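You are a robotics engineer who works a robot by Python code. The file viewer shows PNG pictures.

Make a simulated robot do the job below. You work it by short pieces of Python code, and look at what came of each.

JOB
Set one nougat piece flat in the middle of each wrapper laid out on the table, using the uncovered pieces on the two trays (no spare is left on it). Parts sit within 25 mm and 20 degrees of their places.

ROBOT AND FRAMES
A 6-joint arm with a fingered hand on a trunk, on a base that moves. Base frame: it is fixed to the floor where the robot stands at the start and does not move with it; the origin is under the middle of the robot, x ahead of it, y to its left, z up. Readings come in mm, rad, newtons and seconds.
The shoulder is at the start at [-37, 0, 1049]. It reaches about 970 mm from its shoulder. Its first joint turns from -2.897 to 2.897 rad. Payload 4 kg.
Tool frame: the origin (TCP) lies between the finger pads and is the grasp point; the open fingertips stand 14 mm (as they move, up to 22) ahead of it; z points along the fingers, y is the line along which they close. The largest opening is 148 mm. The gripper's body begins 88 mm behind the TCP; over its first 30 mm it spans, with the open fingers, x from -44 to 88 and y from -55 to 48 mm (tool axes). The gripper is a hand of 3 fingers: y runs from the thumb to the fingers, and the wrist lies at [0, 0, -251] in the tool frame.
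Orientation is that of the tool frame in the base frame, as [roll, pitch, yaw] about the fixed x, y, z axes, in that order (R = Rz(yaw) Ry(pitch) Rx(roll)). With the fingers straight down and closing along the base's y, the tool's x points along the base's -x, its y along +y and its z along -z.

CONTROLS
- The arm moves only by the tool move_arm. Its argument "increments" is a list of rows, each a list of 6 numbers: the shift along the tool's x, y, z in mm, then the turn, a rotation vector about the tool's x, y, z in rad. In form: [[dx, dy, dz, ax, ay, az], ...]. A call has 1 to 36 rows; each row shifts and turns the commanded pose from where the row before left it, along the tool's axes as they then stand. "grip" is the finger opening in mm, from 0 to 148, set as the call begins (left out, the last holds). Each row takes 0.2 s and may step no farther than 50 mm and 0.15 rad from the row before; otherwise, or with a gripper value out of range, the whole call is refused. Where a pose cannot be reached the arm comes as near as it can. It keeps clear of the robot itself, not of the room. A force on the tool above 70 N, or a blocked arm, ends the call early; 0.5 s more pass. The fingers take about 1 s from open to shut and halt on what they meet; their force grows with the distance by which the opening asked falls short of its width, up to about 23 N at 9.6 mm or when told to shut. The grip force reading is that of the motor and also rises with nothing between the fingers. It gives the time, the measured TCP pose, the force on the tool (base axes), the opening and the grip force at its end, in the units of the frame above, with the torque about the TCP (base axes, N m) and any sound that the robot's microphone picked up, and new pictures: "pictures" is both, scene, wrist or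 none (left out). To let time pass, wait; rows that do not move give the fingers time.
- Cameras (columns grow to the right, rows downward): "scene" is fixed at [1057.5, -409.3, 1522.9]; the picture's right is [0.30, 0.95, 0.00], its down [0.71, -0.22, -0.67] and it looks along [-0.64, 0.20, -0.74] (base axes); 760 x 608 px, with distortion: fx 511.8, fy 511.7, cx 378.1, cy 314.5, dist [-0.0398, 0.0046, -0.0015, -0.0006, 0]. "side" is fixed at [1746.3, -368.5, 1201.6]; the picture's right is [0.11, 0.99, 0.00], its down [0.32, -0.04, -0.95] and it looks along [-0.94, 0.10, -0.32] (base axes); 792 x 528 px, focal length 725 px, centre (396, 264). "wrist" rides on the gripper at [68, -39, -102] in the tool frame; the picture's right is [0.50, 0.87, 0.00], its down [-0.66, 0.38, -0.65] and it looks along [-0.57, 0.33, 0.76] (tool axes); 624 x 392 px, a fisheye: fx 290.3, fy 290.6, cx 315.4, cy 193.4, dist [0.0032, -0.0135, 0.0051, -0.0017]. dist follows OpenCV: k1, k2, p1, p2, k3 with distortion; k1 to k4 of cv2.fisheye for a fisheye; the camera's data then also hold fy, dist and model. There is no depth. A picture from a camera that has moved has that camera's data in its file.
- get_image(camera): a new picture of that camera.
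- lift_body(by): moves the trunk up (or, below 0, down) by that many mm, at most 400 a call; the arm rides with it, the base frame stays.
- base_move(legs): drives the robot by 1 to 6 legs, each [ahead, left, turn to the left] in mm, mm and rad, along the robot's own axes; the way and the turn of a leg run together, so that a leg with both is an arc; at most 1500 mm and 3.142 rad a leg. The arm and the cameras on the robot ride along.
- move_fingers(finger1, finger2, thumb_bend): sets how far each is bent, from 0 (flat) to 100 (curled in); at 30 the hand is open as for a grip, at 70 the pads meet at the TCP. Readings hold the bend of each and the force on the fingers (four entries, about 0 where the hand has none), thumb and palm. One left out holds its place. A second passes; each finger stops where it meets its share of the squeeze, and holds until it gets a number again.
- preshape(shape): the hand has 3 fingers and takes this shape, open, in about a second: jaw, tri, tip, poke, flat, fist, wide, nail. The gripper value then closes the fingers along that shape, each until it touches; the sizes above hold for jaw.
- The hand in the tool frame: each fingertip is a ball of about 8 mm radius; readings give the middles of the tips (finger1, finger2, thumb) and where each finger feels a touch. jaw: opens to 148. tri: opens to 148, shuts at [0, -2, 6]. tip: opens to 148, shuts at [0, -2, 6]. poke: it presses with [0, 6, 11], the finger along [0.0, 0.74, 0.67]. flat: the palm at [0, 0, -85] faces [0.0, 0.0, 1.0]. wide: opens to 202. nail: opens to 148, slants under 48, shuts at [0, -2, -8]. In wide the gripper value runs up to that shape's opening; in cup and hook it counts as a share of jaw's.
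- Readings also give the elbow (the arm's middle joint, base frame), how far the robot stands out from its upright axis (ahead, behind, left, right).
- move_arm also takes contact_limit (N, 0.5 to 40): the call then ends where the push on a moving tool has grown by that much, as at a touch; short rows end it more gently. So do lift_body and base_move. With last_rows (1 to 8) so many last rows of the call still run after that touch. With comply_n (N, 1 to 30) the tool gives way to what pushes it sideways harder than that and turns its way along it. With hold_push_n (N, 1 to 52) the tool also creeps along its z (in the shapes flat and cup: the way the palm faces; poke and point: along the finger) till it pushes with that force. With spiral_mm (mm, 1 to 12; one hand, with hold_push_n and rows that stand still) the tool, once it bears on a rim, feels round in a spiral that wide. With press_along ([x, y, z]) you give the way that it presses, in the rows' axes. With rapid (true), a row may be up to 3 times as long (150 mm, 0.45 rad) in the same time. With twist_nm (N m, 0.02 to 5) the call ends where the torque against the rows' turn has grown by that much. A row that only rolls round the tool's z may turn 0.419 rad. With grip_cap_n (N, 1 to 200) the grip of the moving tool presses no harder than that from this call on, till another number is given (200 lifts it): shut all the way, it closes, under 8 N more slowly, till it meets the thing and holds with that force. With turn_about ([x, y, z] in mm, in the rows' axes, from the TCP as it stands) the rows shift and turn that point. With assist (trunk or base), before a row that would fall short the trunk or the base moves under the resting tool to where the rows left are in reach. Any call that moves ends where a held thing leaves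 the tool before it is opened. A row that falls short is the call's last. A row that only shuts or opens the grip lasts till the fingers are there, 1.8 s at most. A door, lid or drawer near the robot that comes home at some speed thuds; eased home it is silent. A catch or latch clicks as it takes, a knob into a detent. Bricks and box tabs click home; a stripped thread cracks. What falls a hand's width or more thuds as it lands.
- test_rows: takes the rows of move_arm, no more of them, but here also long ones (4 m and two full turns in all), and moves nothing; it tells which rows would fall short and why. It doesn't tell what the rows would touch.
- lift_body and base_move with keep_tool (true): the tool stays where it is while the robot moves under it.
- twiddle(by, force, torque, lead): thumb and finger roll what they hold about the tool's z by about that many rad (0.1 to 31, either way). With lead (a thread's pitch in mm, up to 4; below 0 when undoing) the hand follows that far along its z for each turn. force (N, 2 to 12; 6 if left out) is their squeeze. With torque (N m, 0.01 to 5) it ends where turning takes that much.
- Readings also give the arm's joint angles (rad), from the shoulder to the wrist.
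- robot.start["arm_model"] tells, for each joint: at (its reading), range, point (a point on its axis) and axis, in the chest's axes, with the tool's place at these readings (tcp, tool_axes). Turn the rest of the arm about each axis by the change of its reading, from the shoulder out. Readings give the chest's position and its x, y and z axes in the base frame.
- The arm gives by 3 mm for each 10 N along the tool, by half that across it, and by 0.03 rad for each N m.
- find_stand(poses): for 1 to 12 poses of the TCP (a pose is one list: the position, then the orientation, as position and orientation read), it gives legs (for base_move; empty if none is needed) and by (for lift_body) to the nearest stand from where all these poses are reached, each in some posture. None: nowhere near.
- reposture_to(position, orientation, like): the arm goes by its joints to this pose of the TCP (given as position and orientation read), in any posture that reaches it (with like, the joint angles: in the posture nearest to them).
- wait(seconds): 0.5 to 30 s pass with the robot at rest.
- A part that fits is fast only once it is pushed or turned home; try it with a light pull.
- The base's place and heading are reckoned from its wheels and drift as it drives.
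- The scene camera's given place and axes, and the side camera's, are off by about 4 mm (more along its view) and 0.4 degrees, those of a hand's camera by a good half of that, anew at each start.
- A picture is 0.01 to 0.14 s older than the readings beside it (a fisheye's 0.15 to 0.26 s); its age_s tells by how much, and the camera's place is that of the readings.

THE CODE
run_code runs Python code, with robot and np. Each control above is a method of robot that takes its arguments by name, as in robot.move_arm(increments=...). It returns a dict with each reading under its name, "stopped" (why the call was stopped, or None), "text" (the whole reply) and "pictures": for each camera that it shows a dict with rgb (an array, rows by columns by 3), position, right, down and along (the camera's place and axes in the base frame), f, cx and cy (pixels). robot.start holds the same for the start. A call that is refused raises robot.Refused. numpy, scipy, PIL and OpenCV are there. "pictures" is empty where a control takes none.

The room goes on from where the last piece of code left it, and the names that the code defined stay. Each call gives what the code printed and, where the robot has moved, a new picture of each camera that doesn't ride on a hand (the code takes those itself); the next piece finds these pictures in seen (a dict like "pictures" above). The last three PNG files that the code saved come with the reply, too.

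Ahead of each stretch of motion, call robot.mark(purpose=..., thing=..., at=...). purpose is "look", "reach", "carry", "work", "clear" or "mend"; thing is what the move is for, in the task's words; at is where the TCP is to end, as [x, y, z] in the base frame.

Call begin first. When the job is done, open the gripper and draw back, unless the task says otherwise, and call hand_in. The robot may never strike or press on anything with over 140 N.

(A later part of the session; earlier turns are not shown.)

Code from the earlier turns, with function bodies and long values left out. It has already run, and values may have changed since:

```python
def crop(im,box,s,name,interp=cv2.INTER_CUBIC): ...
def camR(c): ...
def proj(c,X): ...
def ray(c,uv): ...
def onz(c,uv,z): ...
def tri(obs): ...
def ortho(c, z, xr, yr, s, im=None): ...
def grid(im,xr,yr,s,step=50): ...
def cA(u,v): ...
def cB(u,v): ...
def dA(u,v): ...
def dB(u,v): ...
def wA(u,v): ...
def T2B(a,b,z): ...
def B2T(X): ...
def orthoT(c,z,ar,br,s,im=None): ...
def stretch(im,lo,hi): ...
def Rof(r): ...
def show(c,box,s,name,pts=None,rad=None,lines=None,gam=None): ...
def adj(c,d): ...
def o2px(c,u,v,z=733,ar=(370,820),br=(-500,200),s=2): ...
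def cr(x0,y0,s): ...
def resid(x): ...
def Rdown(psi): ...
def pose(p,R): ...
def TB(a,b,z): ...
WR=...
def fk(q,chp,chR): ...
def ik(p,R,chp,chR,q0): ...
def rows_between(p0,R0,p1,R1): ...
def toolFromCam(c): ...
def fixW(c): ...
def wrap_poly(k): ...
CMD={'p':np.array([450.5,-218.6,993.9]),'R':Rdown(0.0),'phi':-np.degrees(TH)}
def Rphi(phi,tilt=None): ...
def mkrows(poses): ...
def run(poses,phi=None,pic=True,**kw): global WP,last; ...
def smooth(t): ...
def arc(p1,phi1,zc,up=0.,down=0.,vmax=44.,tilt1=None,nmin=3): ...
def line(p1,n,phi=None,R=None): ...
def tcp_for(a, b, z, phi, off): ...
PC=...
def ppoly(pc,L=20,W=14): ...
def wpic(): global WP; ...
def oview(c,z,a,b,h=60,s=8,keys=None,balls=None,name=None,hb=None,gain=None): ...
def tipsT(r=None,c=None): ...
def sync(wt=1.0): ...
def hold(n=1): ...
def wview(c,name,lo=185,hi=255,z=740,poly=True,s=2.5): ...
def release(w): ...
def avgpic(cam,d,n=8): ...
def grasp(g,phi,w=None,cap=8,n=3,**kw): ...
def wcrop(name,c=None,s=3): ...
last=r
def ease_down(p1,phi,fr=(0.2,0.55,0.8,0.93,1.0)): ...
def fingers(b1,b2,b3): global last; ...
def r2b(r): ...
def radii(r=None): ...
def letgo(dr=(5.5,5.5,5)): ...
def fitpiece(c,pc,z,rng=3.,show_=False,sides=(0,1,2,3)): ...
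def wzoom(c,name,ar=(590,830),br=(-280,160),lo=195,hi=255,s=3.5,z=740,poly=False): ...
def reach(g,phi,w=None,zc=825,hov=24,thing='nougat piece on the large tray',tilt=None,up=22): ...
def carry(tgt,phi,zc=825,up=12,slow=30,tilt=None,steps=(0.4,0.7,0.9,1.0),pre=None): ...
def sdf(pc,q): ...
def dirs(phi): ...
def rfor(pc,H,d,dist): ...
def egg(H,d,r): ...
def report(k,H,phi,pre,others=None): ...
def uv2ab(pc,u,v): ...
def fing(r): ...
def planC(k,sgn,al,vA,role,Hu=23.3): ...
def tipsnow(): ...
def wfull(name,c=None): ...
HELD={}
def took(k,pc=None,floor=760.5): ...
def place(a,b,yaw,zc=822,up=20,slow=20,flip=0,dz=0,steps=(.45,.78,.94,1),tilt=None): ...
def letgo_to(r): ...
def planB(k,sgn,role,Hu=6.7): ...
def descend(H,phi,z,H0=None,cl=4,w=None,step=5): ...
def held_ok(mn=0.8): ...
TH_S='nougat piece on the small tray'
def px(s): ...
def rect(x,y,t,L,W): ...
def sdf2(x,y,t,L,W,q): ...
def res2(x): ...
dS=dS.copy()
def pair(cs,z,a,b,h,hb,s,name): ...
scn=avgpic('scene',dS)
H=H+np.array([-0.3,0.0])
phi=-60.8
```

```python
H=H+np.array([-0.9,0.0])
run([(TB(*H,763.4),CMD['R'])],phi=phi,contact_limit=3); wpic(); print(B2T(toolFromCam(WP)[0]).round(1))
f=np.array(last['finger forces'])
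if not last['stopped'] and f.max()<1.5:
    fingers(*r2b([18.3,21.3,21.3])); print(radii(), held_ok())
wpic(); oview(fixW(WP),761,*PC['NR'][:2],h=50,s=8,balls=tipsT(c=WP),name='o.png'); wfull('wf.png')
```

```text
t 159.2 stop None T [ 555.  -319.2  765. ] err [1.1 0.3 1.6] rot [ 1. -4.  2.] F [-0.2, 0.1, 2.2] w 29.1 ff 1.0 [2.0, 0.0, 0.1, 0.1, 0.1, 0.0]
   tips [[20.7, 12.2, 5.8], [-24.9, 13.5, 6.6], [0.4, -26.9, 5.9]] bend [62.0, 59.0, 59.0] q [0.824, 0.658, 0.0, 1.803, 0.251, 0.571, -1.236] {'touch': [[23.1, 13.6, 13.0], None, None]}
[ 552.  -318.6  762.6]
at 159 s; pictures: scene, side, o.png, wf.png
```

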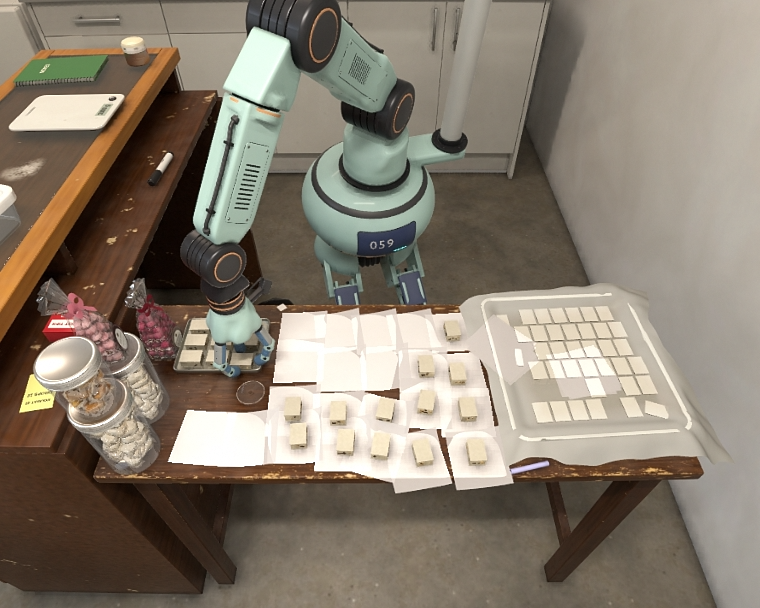

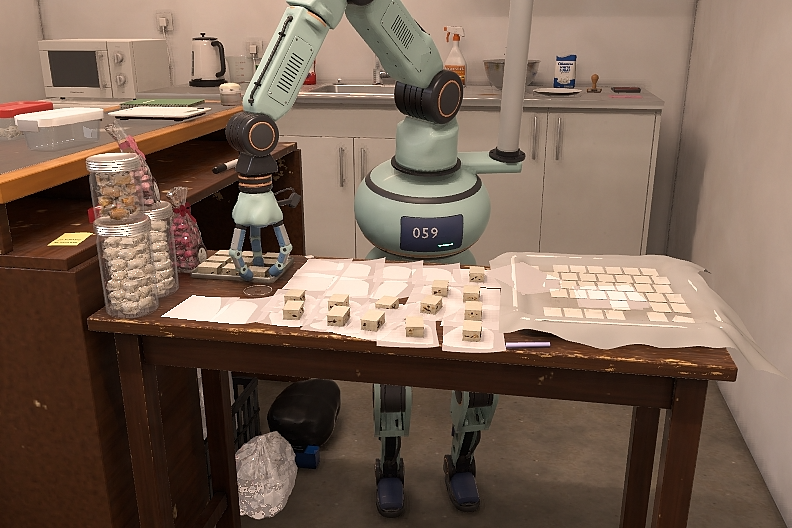

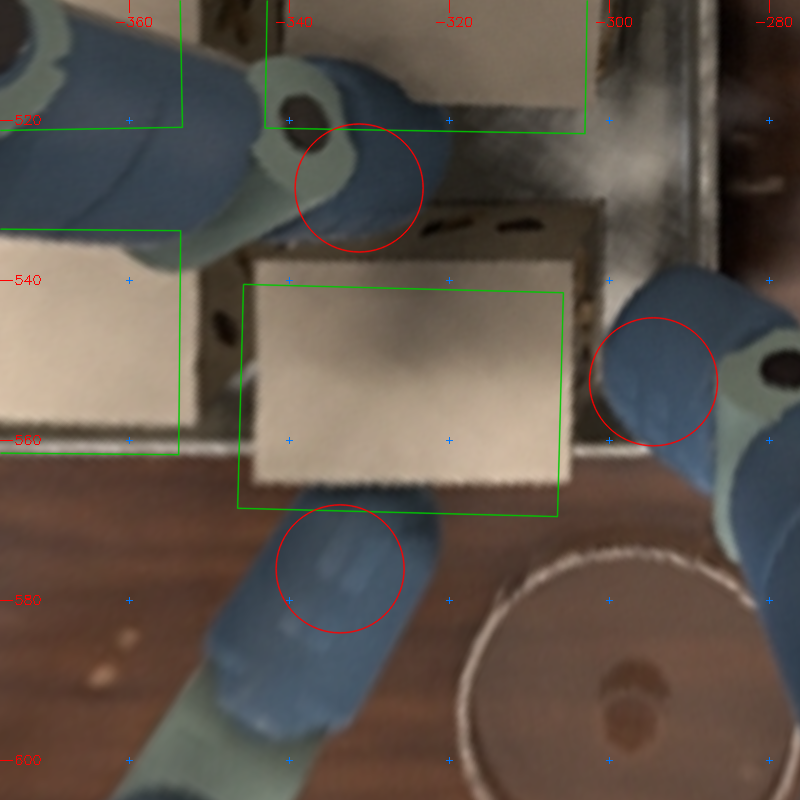

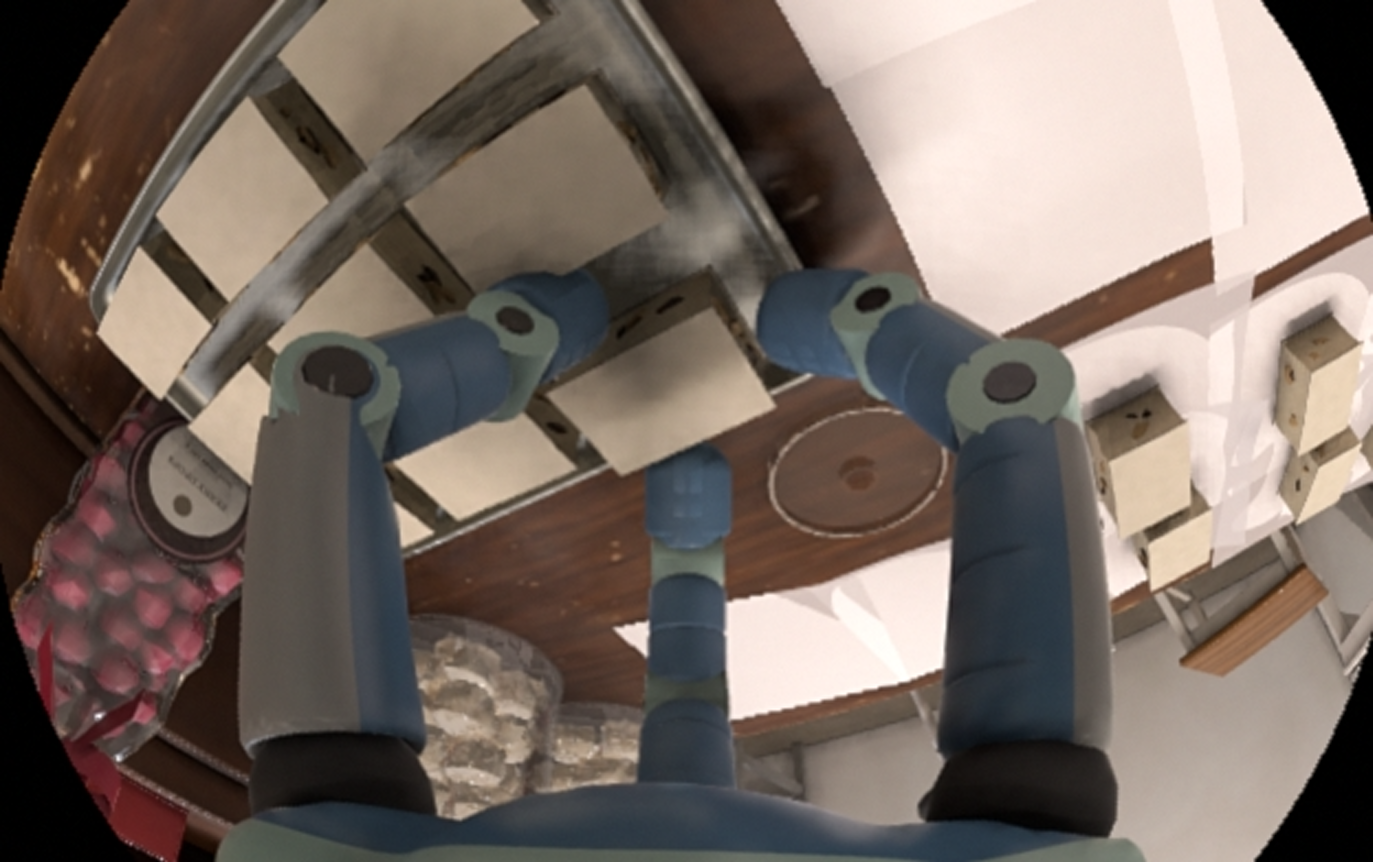

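```python
fingers(*r2b([18.3,21.3,21.3])); print(radii(), held_ok())
wpic(); oview(fixW(WP),761,*PC['NR'][:2],h=50,s=8,balls=tipsT(c=WP),name='o.png'); wfull('wf.png'); print(B2T(toolFromCam(WP)[0]).round(1))
```

```text
t 160.5 stop None T [ 555.1 -319.5  764.7] F [1.2, -1.9, 1.0] w 22.6 [1.6, 5.9, 0.0, 0.0, 2.9, 0.1] tips [[16.0, 10.5, 6.3], [-21.0, 11.6, 6.8], [0.7, -23.3, 5.5]] bend [64.0, 61.0, 62.0] [[10.8, 7.8, 6.5], [-19.3, 8.3, 12.3], [-2.8, -17.8, 5.0]]
[19.13765921 23.99083158 23.31051265] True
[ 553.2 -320.3  763.9]
at 161 s; pictures: scene, side, o.png, wf.png
```

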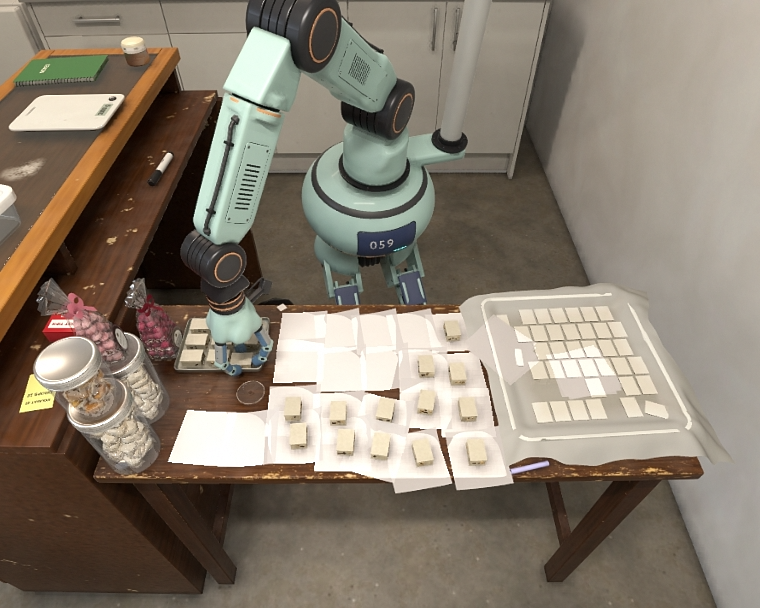

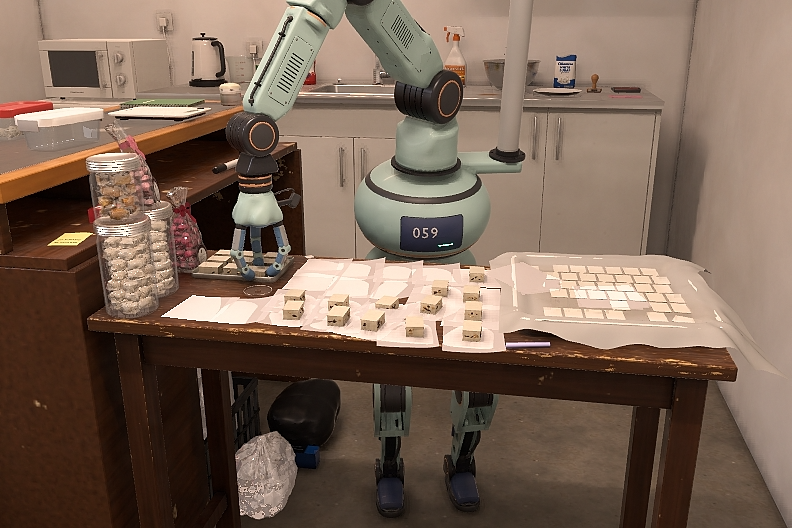

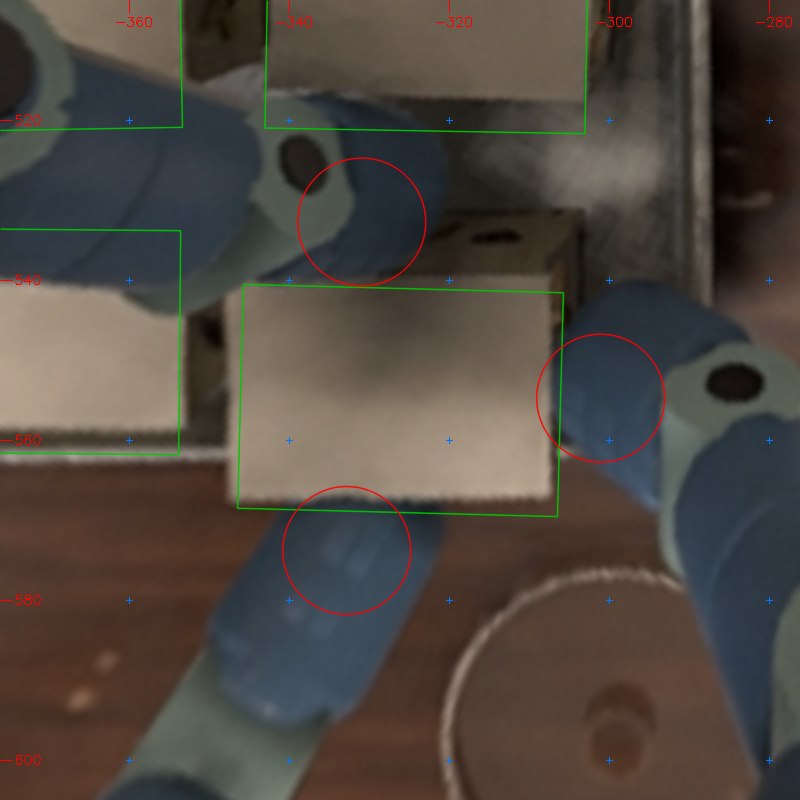

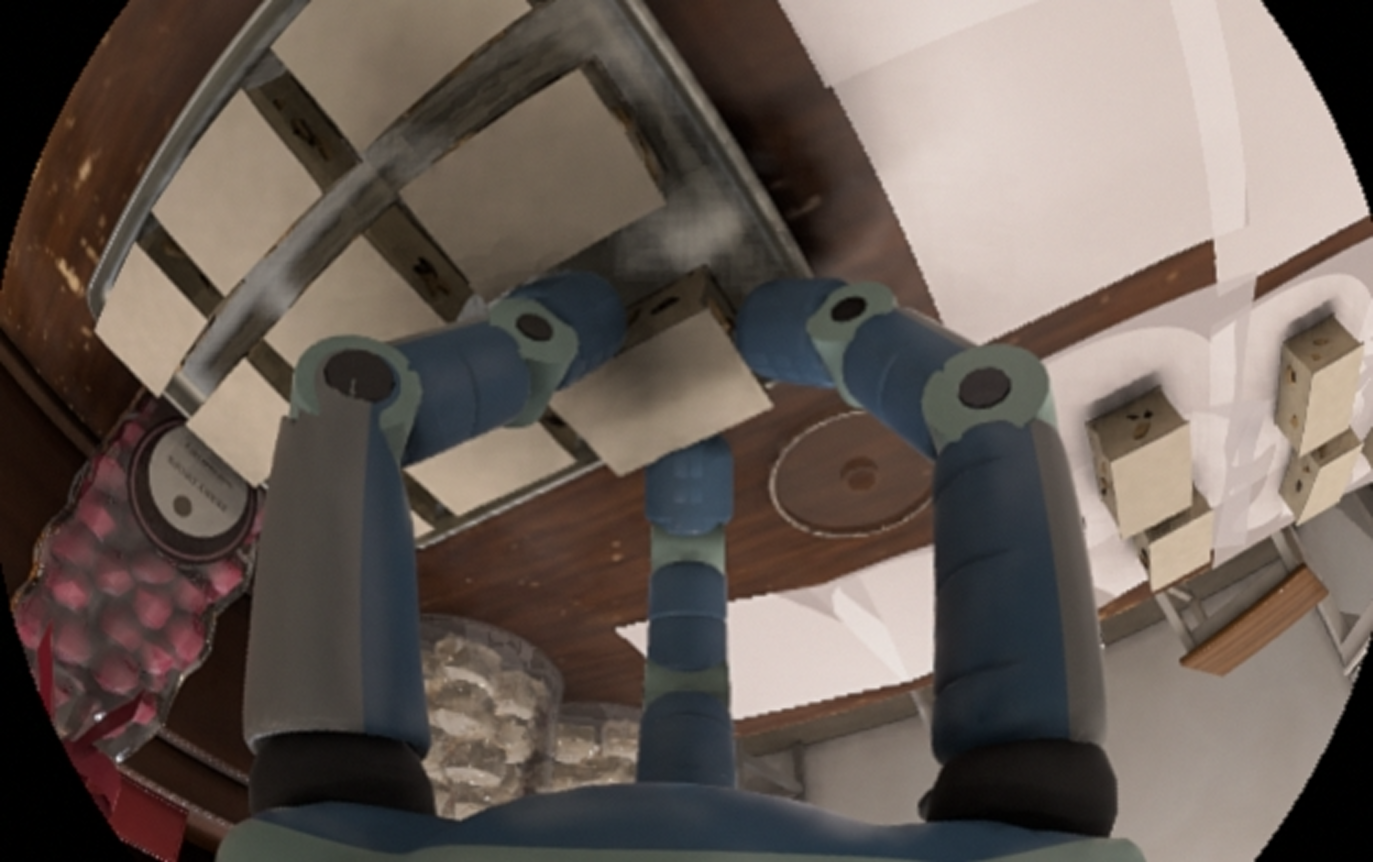

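```python
took('NR',pc=(554.2,-326.6,90,761),floor=743.2); HELD['dphi']+=180
robot.mark(purpose='carry',thing='nougat piece to its wrapper',at=TB(704,-283,761).round().tolist())
p0=CMD['p'].copy()
run([(p0+[0,0,z],CMD['R']) for z in (4,10,17)],phi=phi); wpic(); wfull('wf0.png')
if held_ok():
    place(709.5,-283,4,zc=800,up=6,slow=24,dz=0.3)
    print(radii(),held_ok())
    scn=avgpic('scene',dS); oview(scn,758,700,-283,h=70,s=6,keys=[],name='o.png'); wfull('wf.png')
```

```text
{'off': array([-6.04965973, -3.22003152]), 'dphi': -150.8, 'h': np.float64(20.79805501169028)}
t 161.6 stop None T [ 555.  -317.9  780.5] err [1.1 1.6 0.1] rot [-1. -6.  2.] F [0.0, 0.2, 0.2] w 21.8 ff 2.2 [1.2, 1.2, 0.0, 0.0, 1.9, 0.0]
   tips [[17.9, 6.9, 7.2], [-19.8, 10.9, 5.6], [-0.3, -24.8, 6.2]] bend [63.0, 62.0, 62.0] q [0.827, 0.623, 0.0, 1.808, 0.239, 0.599, -1.223] {'touch': [[11.6, 3.8, 7.0], [-17.0, 6.1, 5.6], [-3.3, -19.0, 5.7]]}
at 162 s; pictures: scene, side, wf0.png
```

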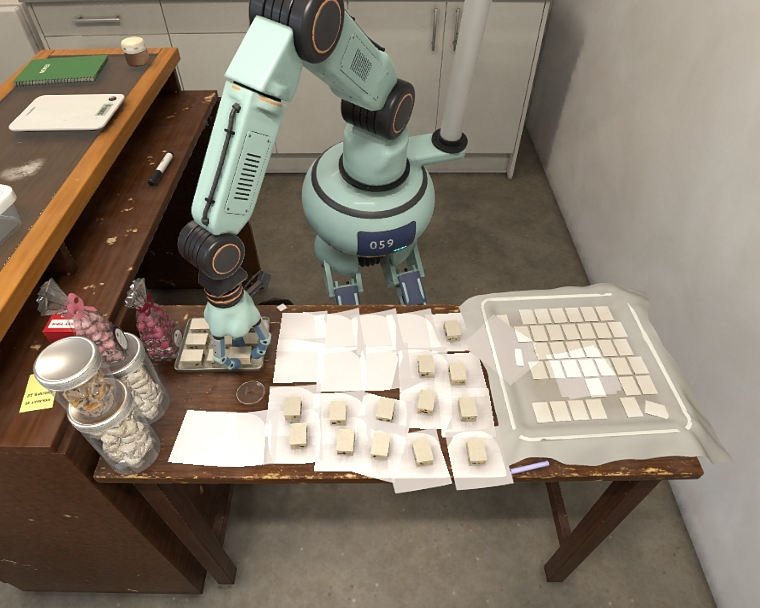

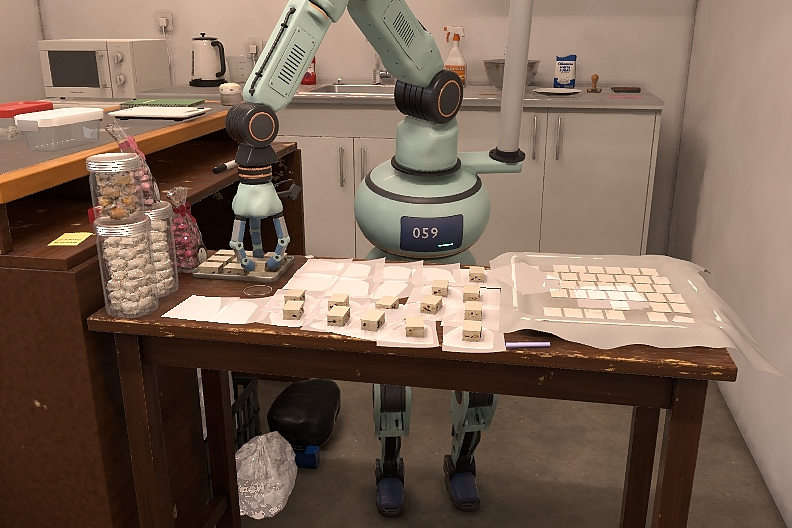

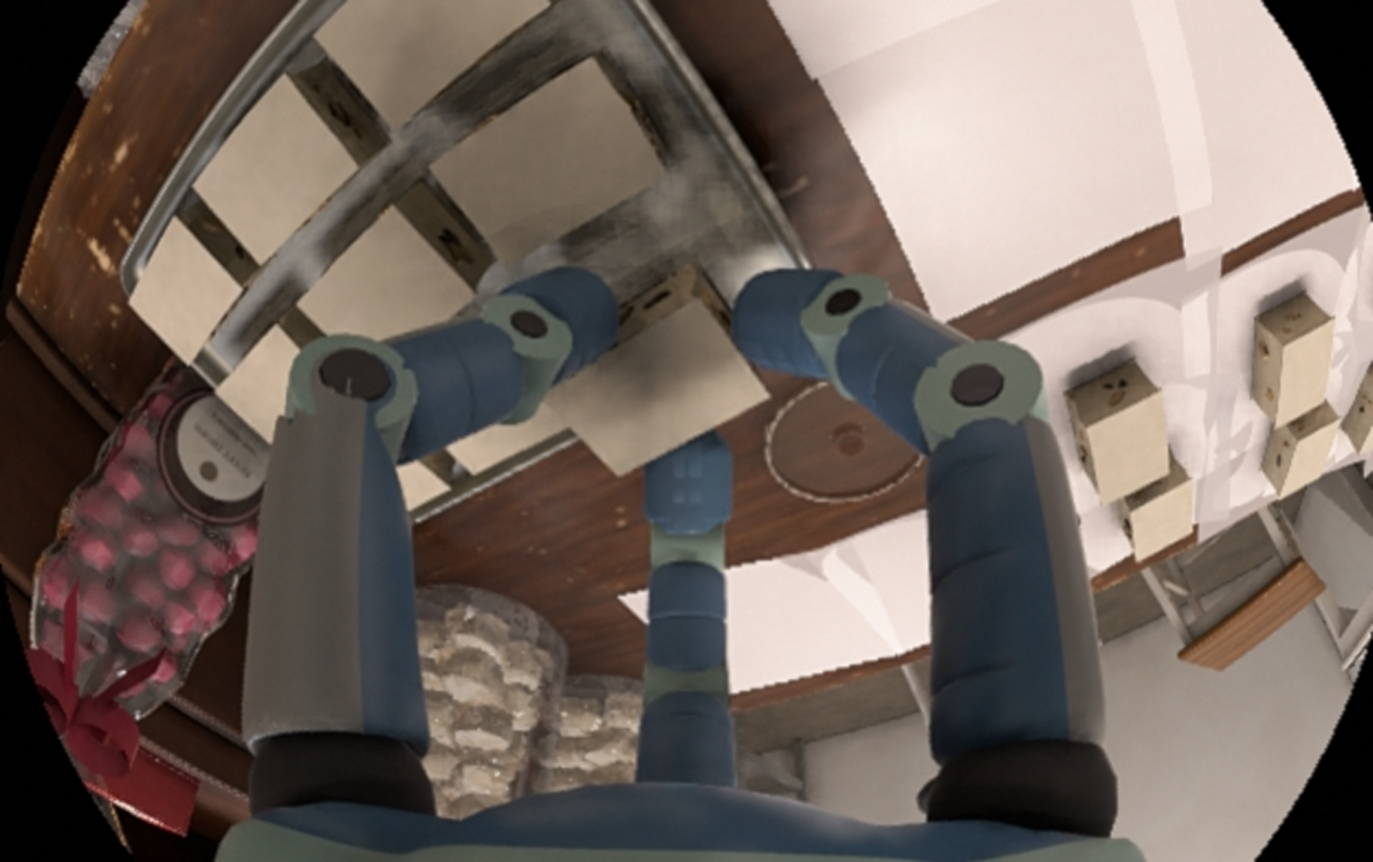

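```python
fingers(*r2b([17.8,20.8,21.3])); print(radii(), held_ok())
if held_ok():
    place(709.5,-283,4,zc=800,up=6,slow=24,dz=0.3)
    print(radii(),held_ok())
    scn=avgpic('scene',dS); oview(scn,758,700,-283,h=70,s=6,keys=[],name='o.png')
wpic(); wfull('wf.png')
```

```text
t 162.5 stop None T [ 555.  -317.9  780.4] F [0.5, -0.3, -0.5] w 21.4 [1.2, 3.4, 0.0, 0.0, 3.7, 0.0] tips [[17.4, 9.8, 5.0], [-21.4, 10.9, 7.6], [0.0, -23.4, 5.6]] bend [64.0, 61.0, 62.0] [[10.8, 6.1, 6.6], [-18.1, 6.9, 7.1], [-2.9, -18.6, 6.7]]
[19.96997747 24.01603631 23.4       ] True
t 166.6 stop None T [ 703.8 -283.7  762.6] err [ 1.1 -0.1  1.9] rot [2. 0. 1.] F [0.2, 0.6, 0.8] w 21.8 ff 3.9 [1.1, 3.5, 0.1, 0.1, 3.7, 0.1]
   tips [[17.0, 9.2, 4.7], [-21.4, 10.9, 7.6], [0.0, -23.4, 5.6]] bend [64.0, 61.0, 62.0] q [0.656, 0.885, 0.0, 1.255, 0.147, 0.864, -2.592] {'touch': [[11.3, 5.5, 5.5], [-17.9, 6.4, 6.9], [-2.6, -17.8, 5.9]]}
[19.32976979 24.01603631 23.4       ] True
at 167 s; pictures: scene, side, o.png, wf.png
```

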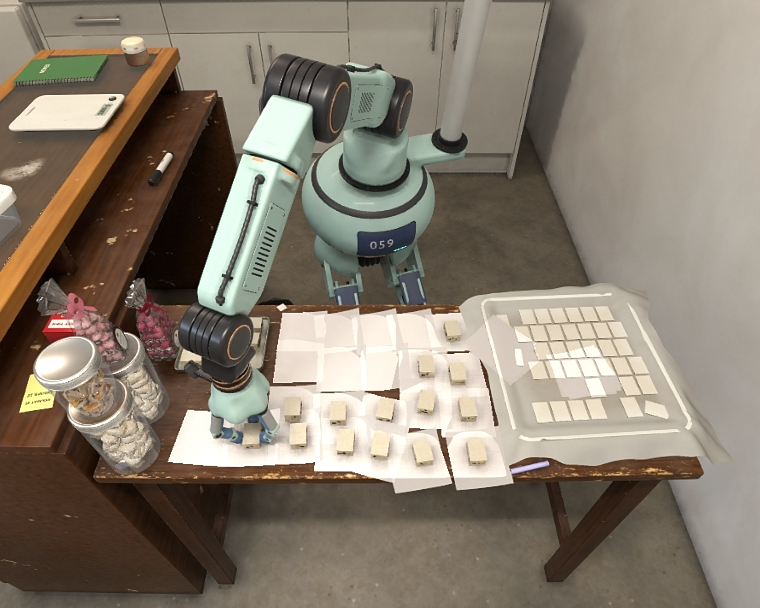

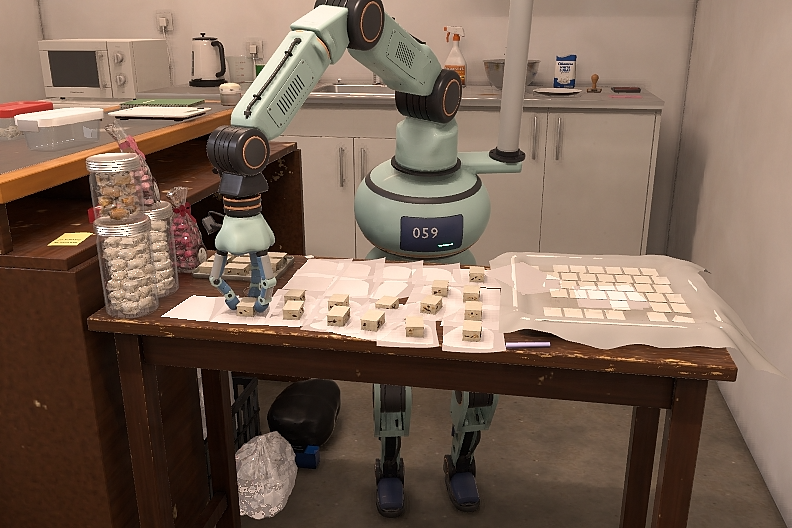

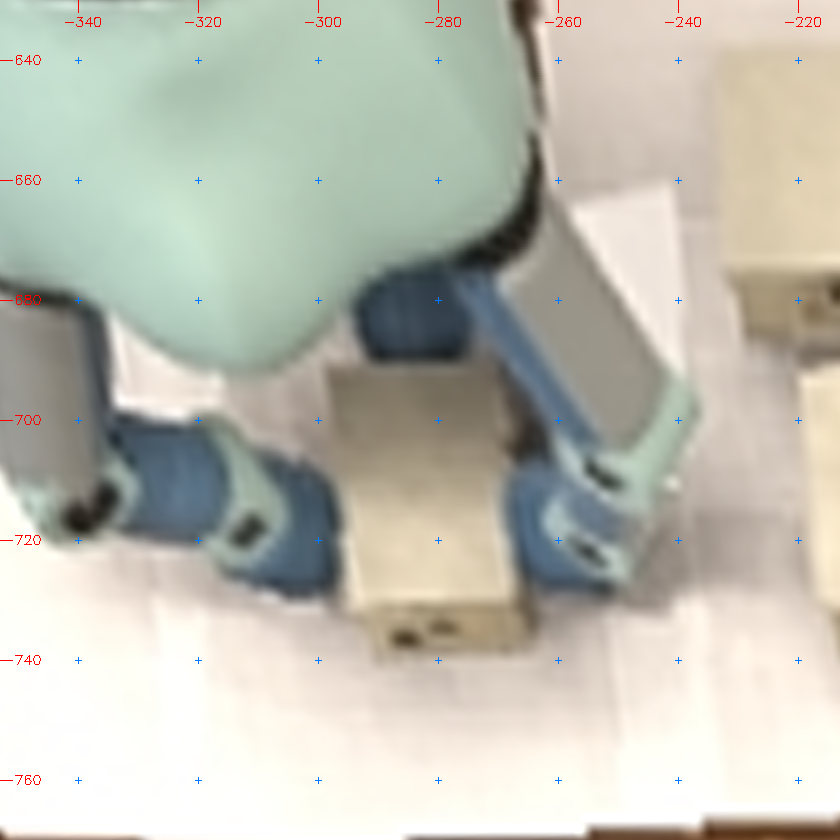

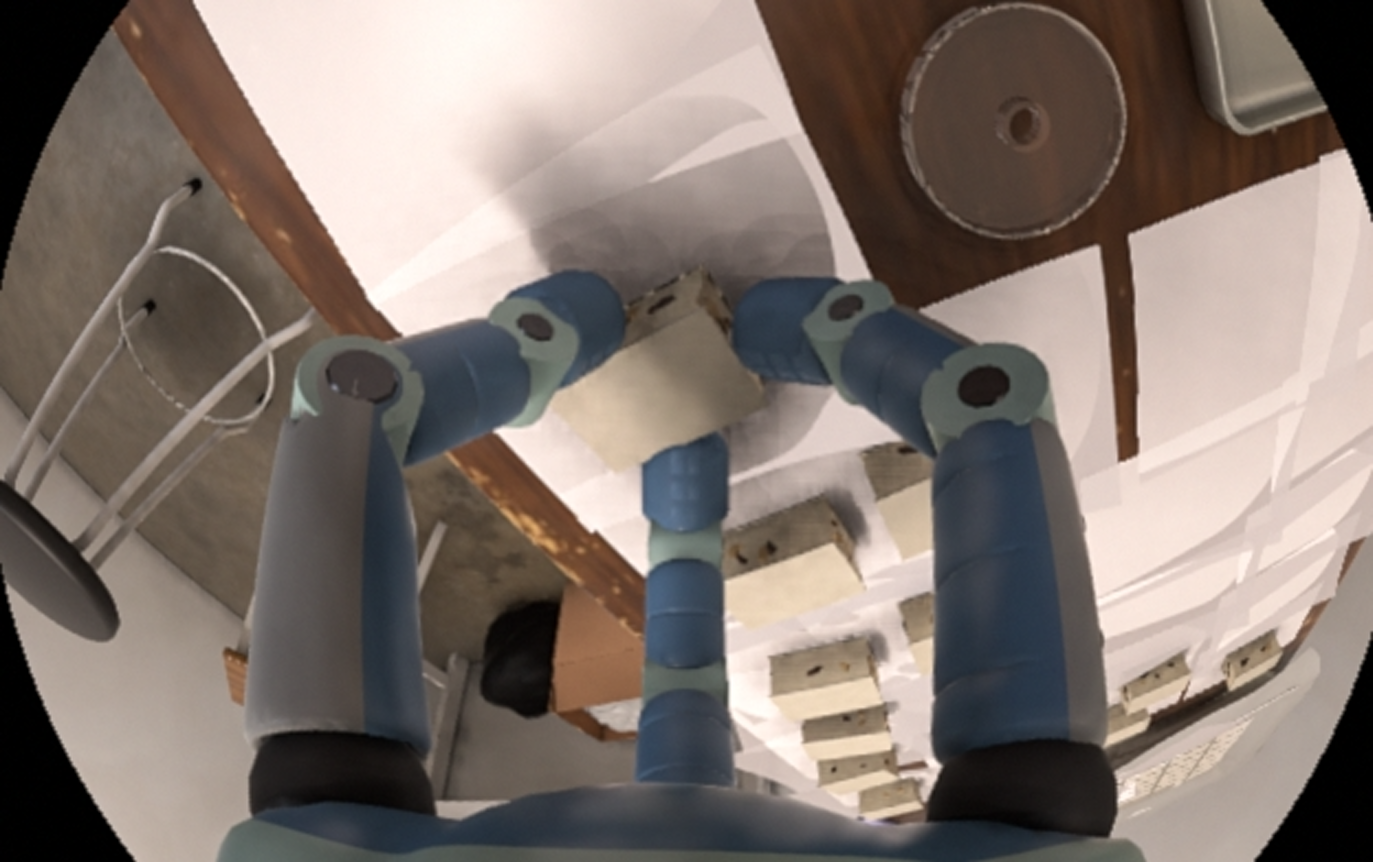

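```python
scn=avgpic('scene',dS); oview(scn,761,508,-372,h=85,hb=100,s=6,name='o.png')
print(robot.test_rows(increments=mkrows(line(TB(505,-312,790),8,phi=-60)))['text'])
```

```text
every row is in reach
fingertips at the last pose, as now bent (base frame): [[393.0, -431.0, 786.0], [403.0, -468.0, 784.0], [366.0, -455.0, 785.0]]
at 167 s; pictures: scene, side, o.png
```

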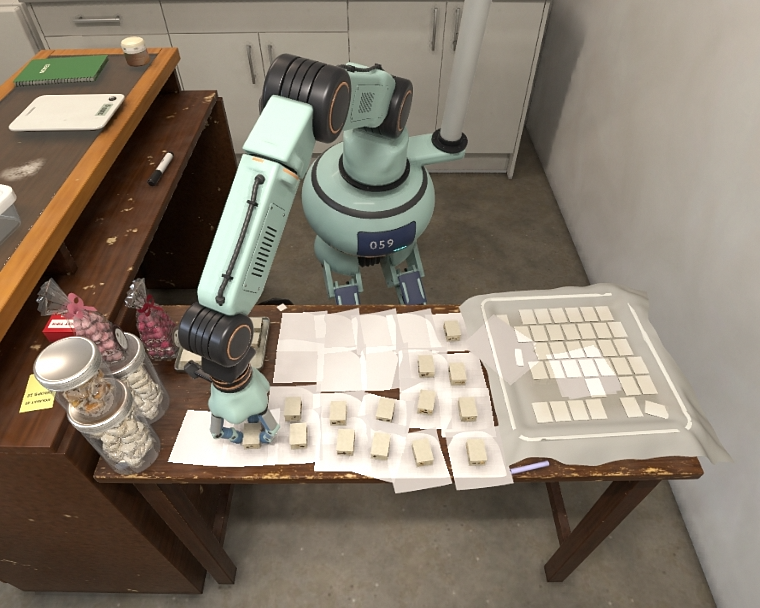

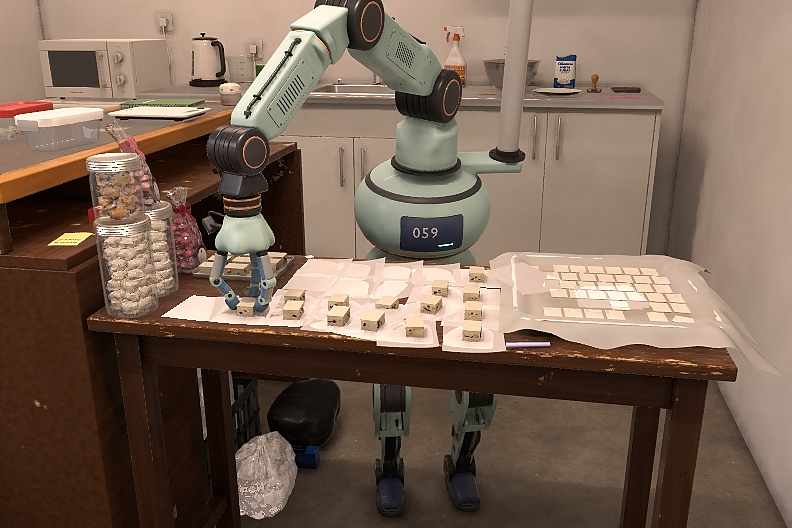

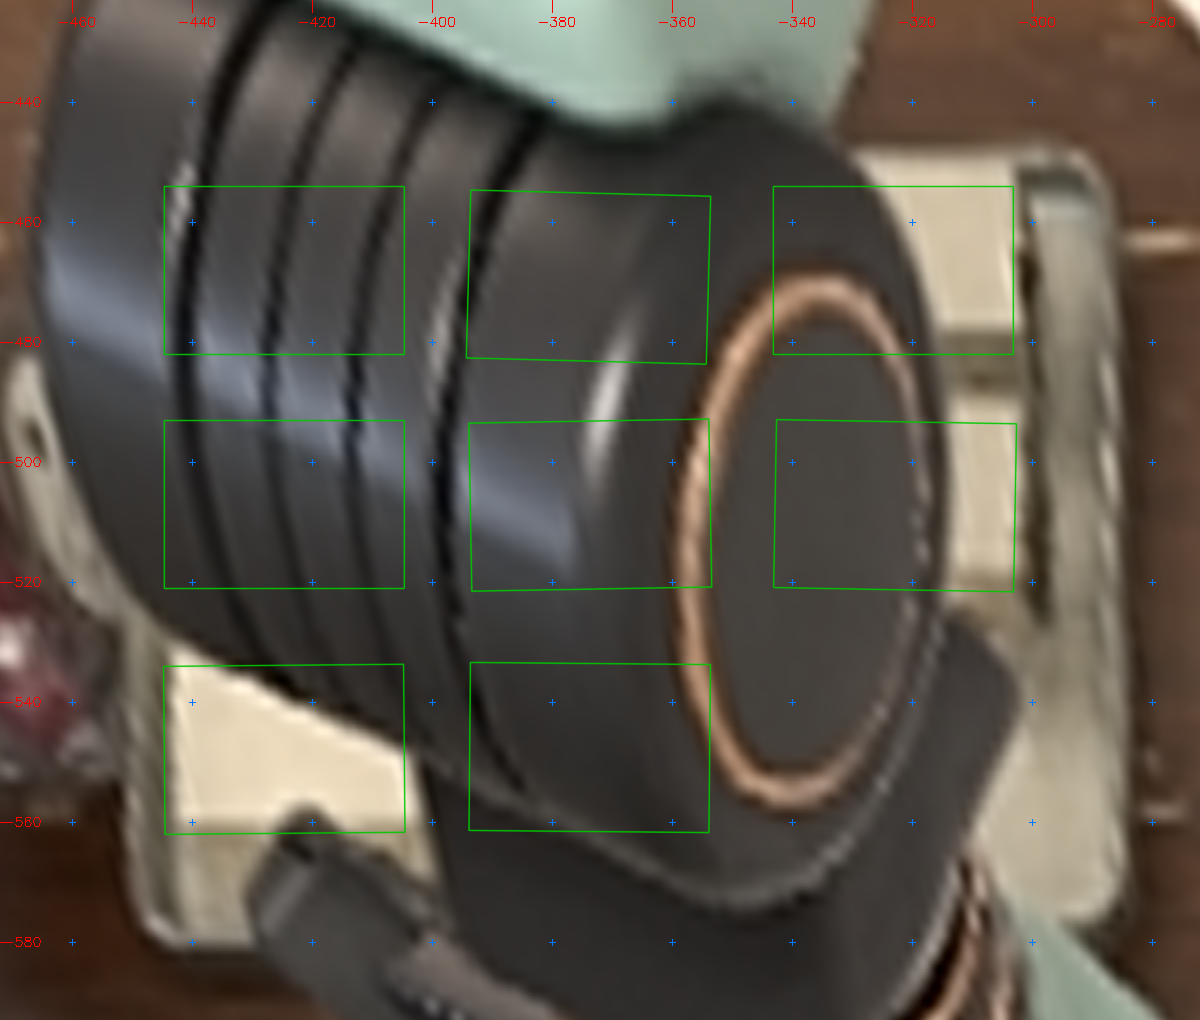

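```python
for k in PC:
    a_,b_,t_,z_=PC[k]; PC[k]=(round(a_-2.8-(b_+374)*0.0145,1),round(b_+0.7+(a_-507)*0.0145,1),t_+0.8,z_)
print(PC)
letgo_to([21.5,27.2,25.7]); print(radii())
phi=-60.; r3=radii()[2]
H0=np.array([484.7,-322.8])-r3*dirs(phi)[2]; print(H0)
reach(TB(*H0,773.5),phi,zc=802,up=24,hov=12,thing=TH_S,tilt=(4,0))
print(radii(),B2T(toolFromCam(WP)[0]).round(1))
oview(fixW(WP),761,500,-330,h=60,s=7,balls=tipsT(c=WP),name='o.png')
scn=avgpic('scene',dS); wview(scn,'w.png',lo=150)
```

```text
{'FL': (np.float64(465.9), np.float64(-424.6), 90.8, 761), 'FC': (np.float64(466.3), np.float64(-373.8), np.float64(89.3), 761), 'FR': (np.float64(464.5), np.float64(-323.1), 90.8, 761), 'ML': (504.9, -424.0, 90.8, 761), 'MC': (np.float64(504.3), np.float64(-373.0), np.float64(91.8), 761), 'MR': (np.float64(503.7), np.float64(-322.2), np.float64(89.8), 761), 'NL': (545.7, -423.4, 91.3, 761), 'NC': (544.7, -372.5, 90.3, 761)}
t 167.5 stop None T [ 703.8 -283.7  762.8] F [0.3, 0.5, 0.3] w 28.9 [0.1, 0.0, 0.0, 0.0, 0.0, 0.1] tips [[20.3, 12.0, 5.6], [-25.2, 14.0, 5.5], [-0.2, -26.8, 6.7]] bend [62.0, 59.0, 60.0] None
[23.58156059 28.82776439 26.80074626]
[ 507.9101271  -309.39962687]
t 171.0 stop None T [ 506.9 -309.7  786.5] err [-1.  -0.3  1. ] rot [-5. -2.  6.] F [0.2, 0.5, 0.3] w 28.2 ff 0.2 [0.0, 0.0, 0.0, 0.0, 0.1, 0.0]
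   tips [[20.3, 12.0, 5.6], [-25.2, 14.0, 5.5], [-0.2, -26.8, 6.7]] bend [62.0, 59.0, 60.0] q [0.892, 0.564, 0.0, 1.944, 0.363, 0.586, -1.421] {}
[23.58156059 28.82776439 26.80074626] [ 507.4 -309.3  784.6]
at 171 s; pictures: scene, side, o.png, w.png
```

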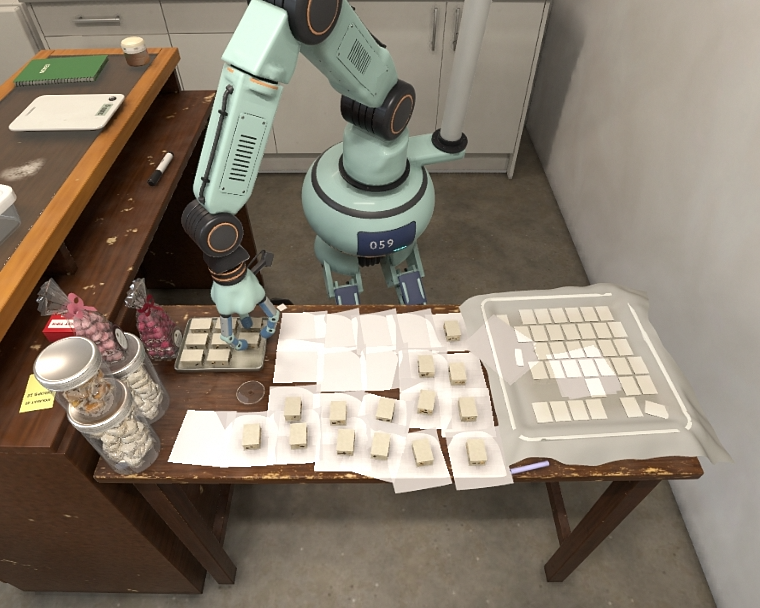

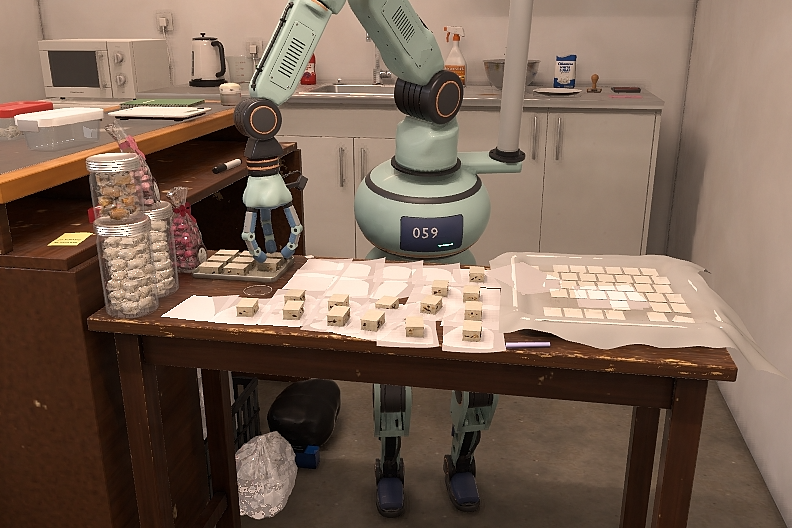

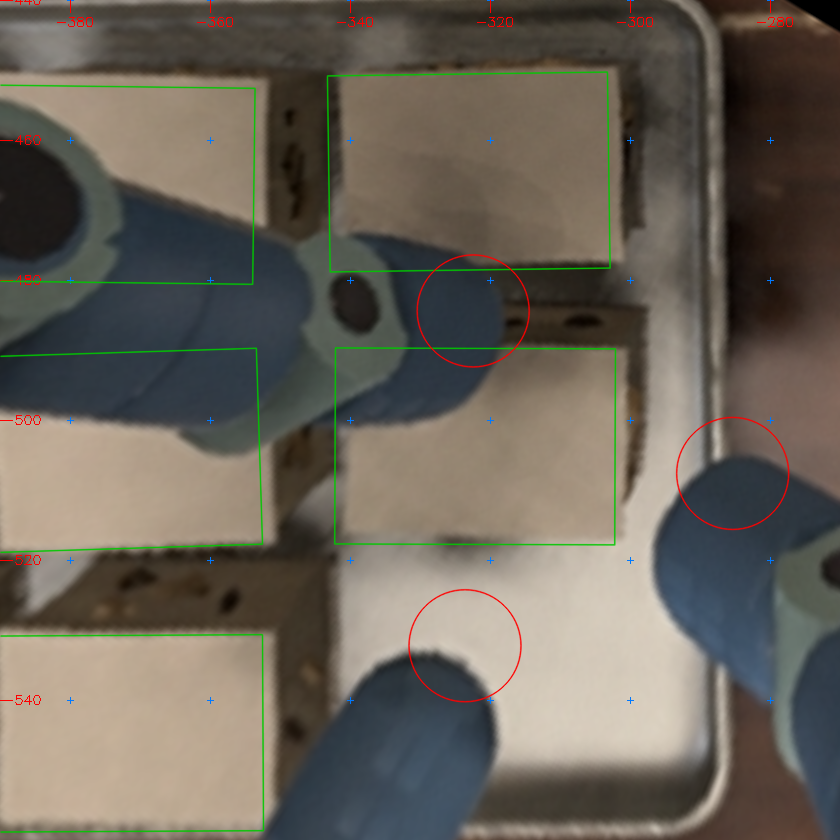

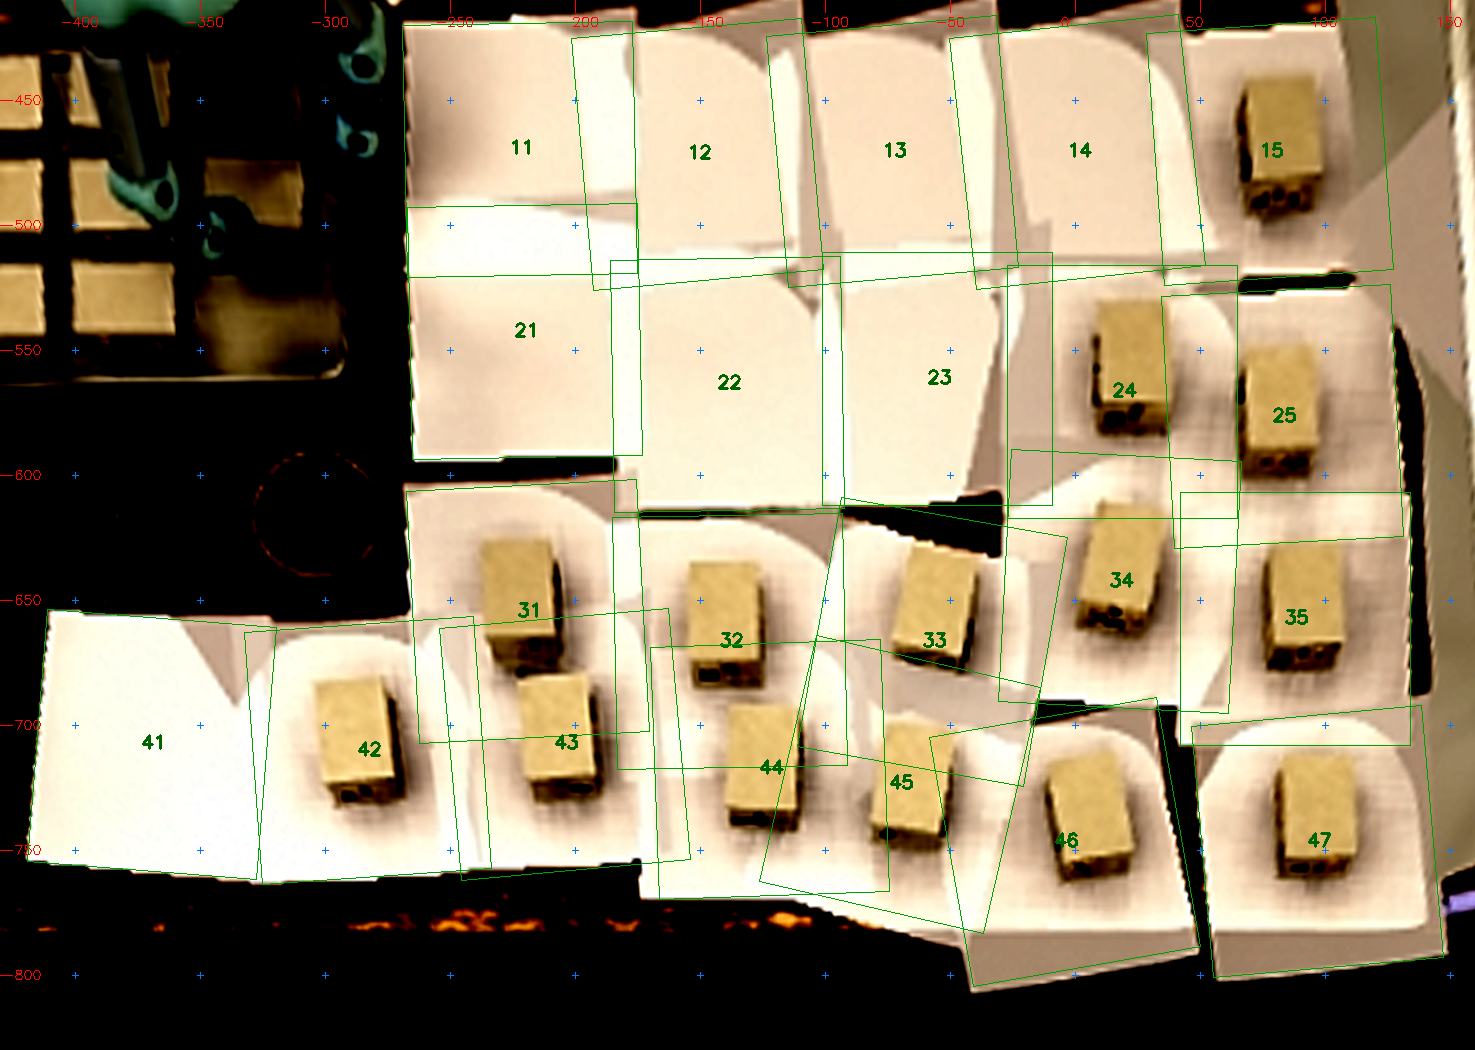

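```python
def hook(H0,phi,zh,push,back,db,zg,cl=4):
    R_=Rphi(phi,CMD.get('tilt')); z0=CMD['p'][2]; s=np.sign(push)
    P=[(0,0,z0+(zh-z0)*.45),(0,0,z0+(zh-z0)*.8),(0,0,zh)]
    n=int(np.ceil(abs(push)/3.6)); P+=[(push*(i+1)/n,0,zh) for i in range(n)]
    P+=[(push,0,zh-.4),(push-s*back*.7,db*.6,zh-3),(push-s*back,db,(zh-3+zg)/2),(push-s*back,db,zg)]
    run([(TB(H0[0]+u,H0[1]+v,z),R_) for u,v,z in P],phi=phi,contact_limit=cl)
    wpic(); print('   r',radii().round(1),'cam',B2T(toolFromCam(WP)[0]).round(1))
    return not last['stopped']
ok=hook(H0+[0.2,0.5],phi,773.0,10.4,3.3,-4.8,764.2)
oview(fixW(WP),761,510,-325,h=55,s=8,balls=tipsT(c=WP),name='o.png'); wfull('wf.png')
```

```text
t 173.5 stop None T [ 515.3 -313.2  766.4] err [0.1 0.5 2.2] rot [-5. -2.  8.] F [-0.7, 0.1, -0.4] w 27.9 ff 0.0 [0.4, 0.0, 0.0, 0.1, 0.0, 0.0]
   tips [[20.3, 12.0, 5.6], [-25.2, 14.0, 5.5], [-0.2, -26.8, 6.7]] bend [62.0, 59.0, 60.0] q [0.883, 0.62, 0.0, 1.908, 0.374, 0.564, -1.428] {'touch': [[21.3, 6.8, 14.7], None, None]}
   r [23.6 28.8 26.8] cam [ 513.9 -313.4  765.5]
at 173 s; pictures: scene, side, o.png, wf.png
```

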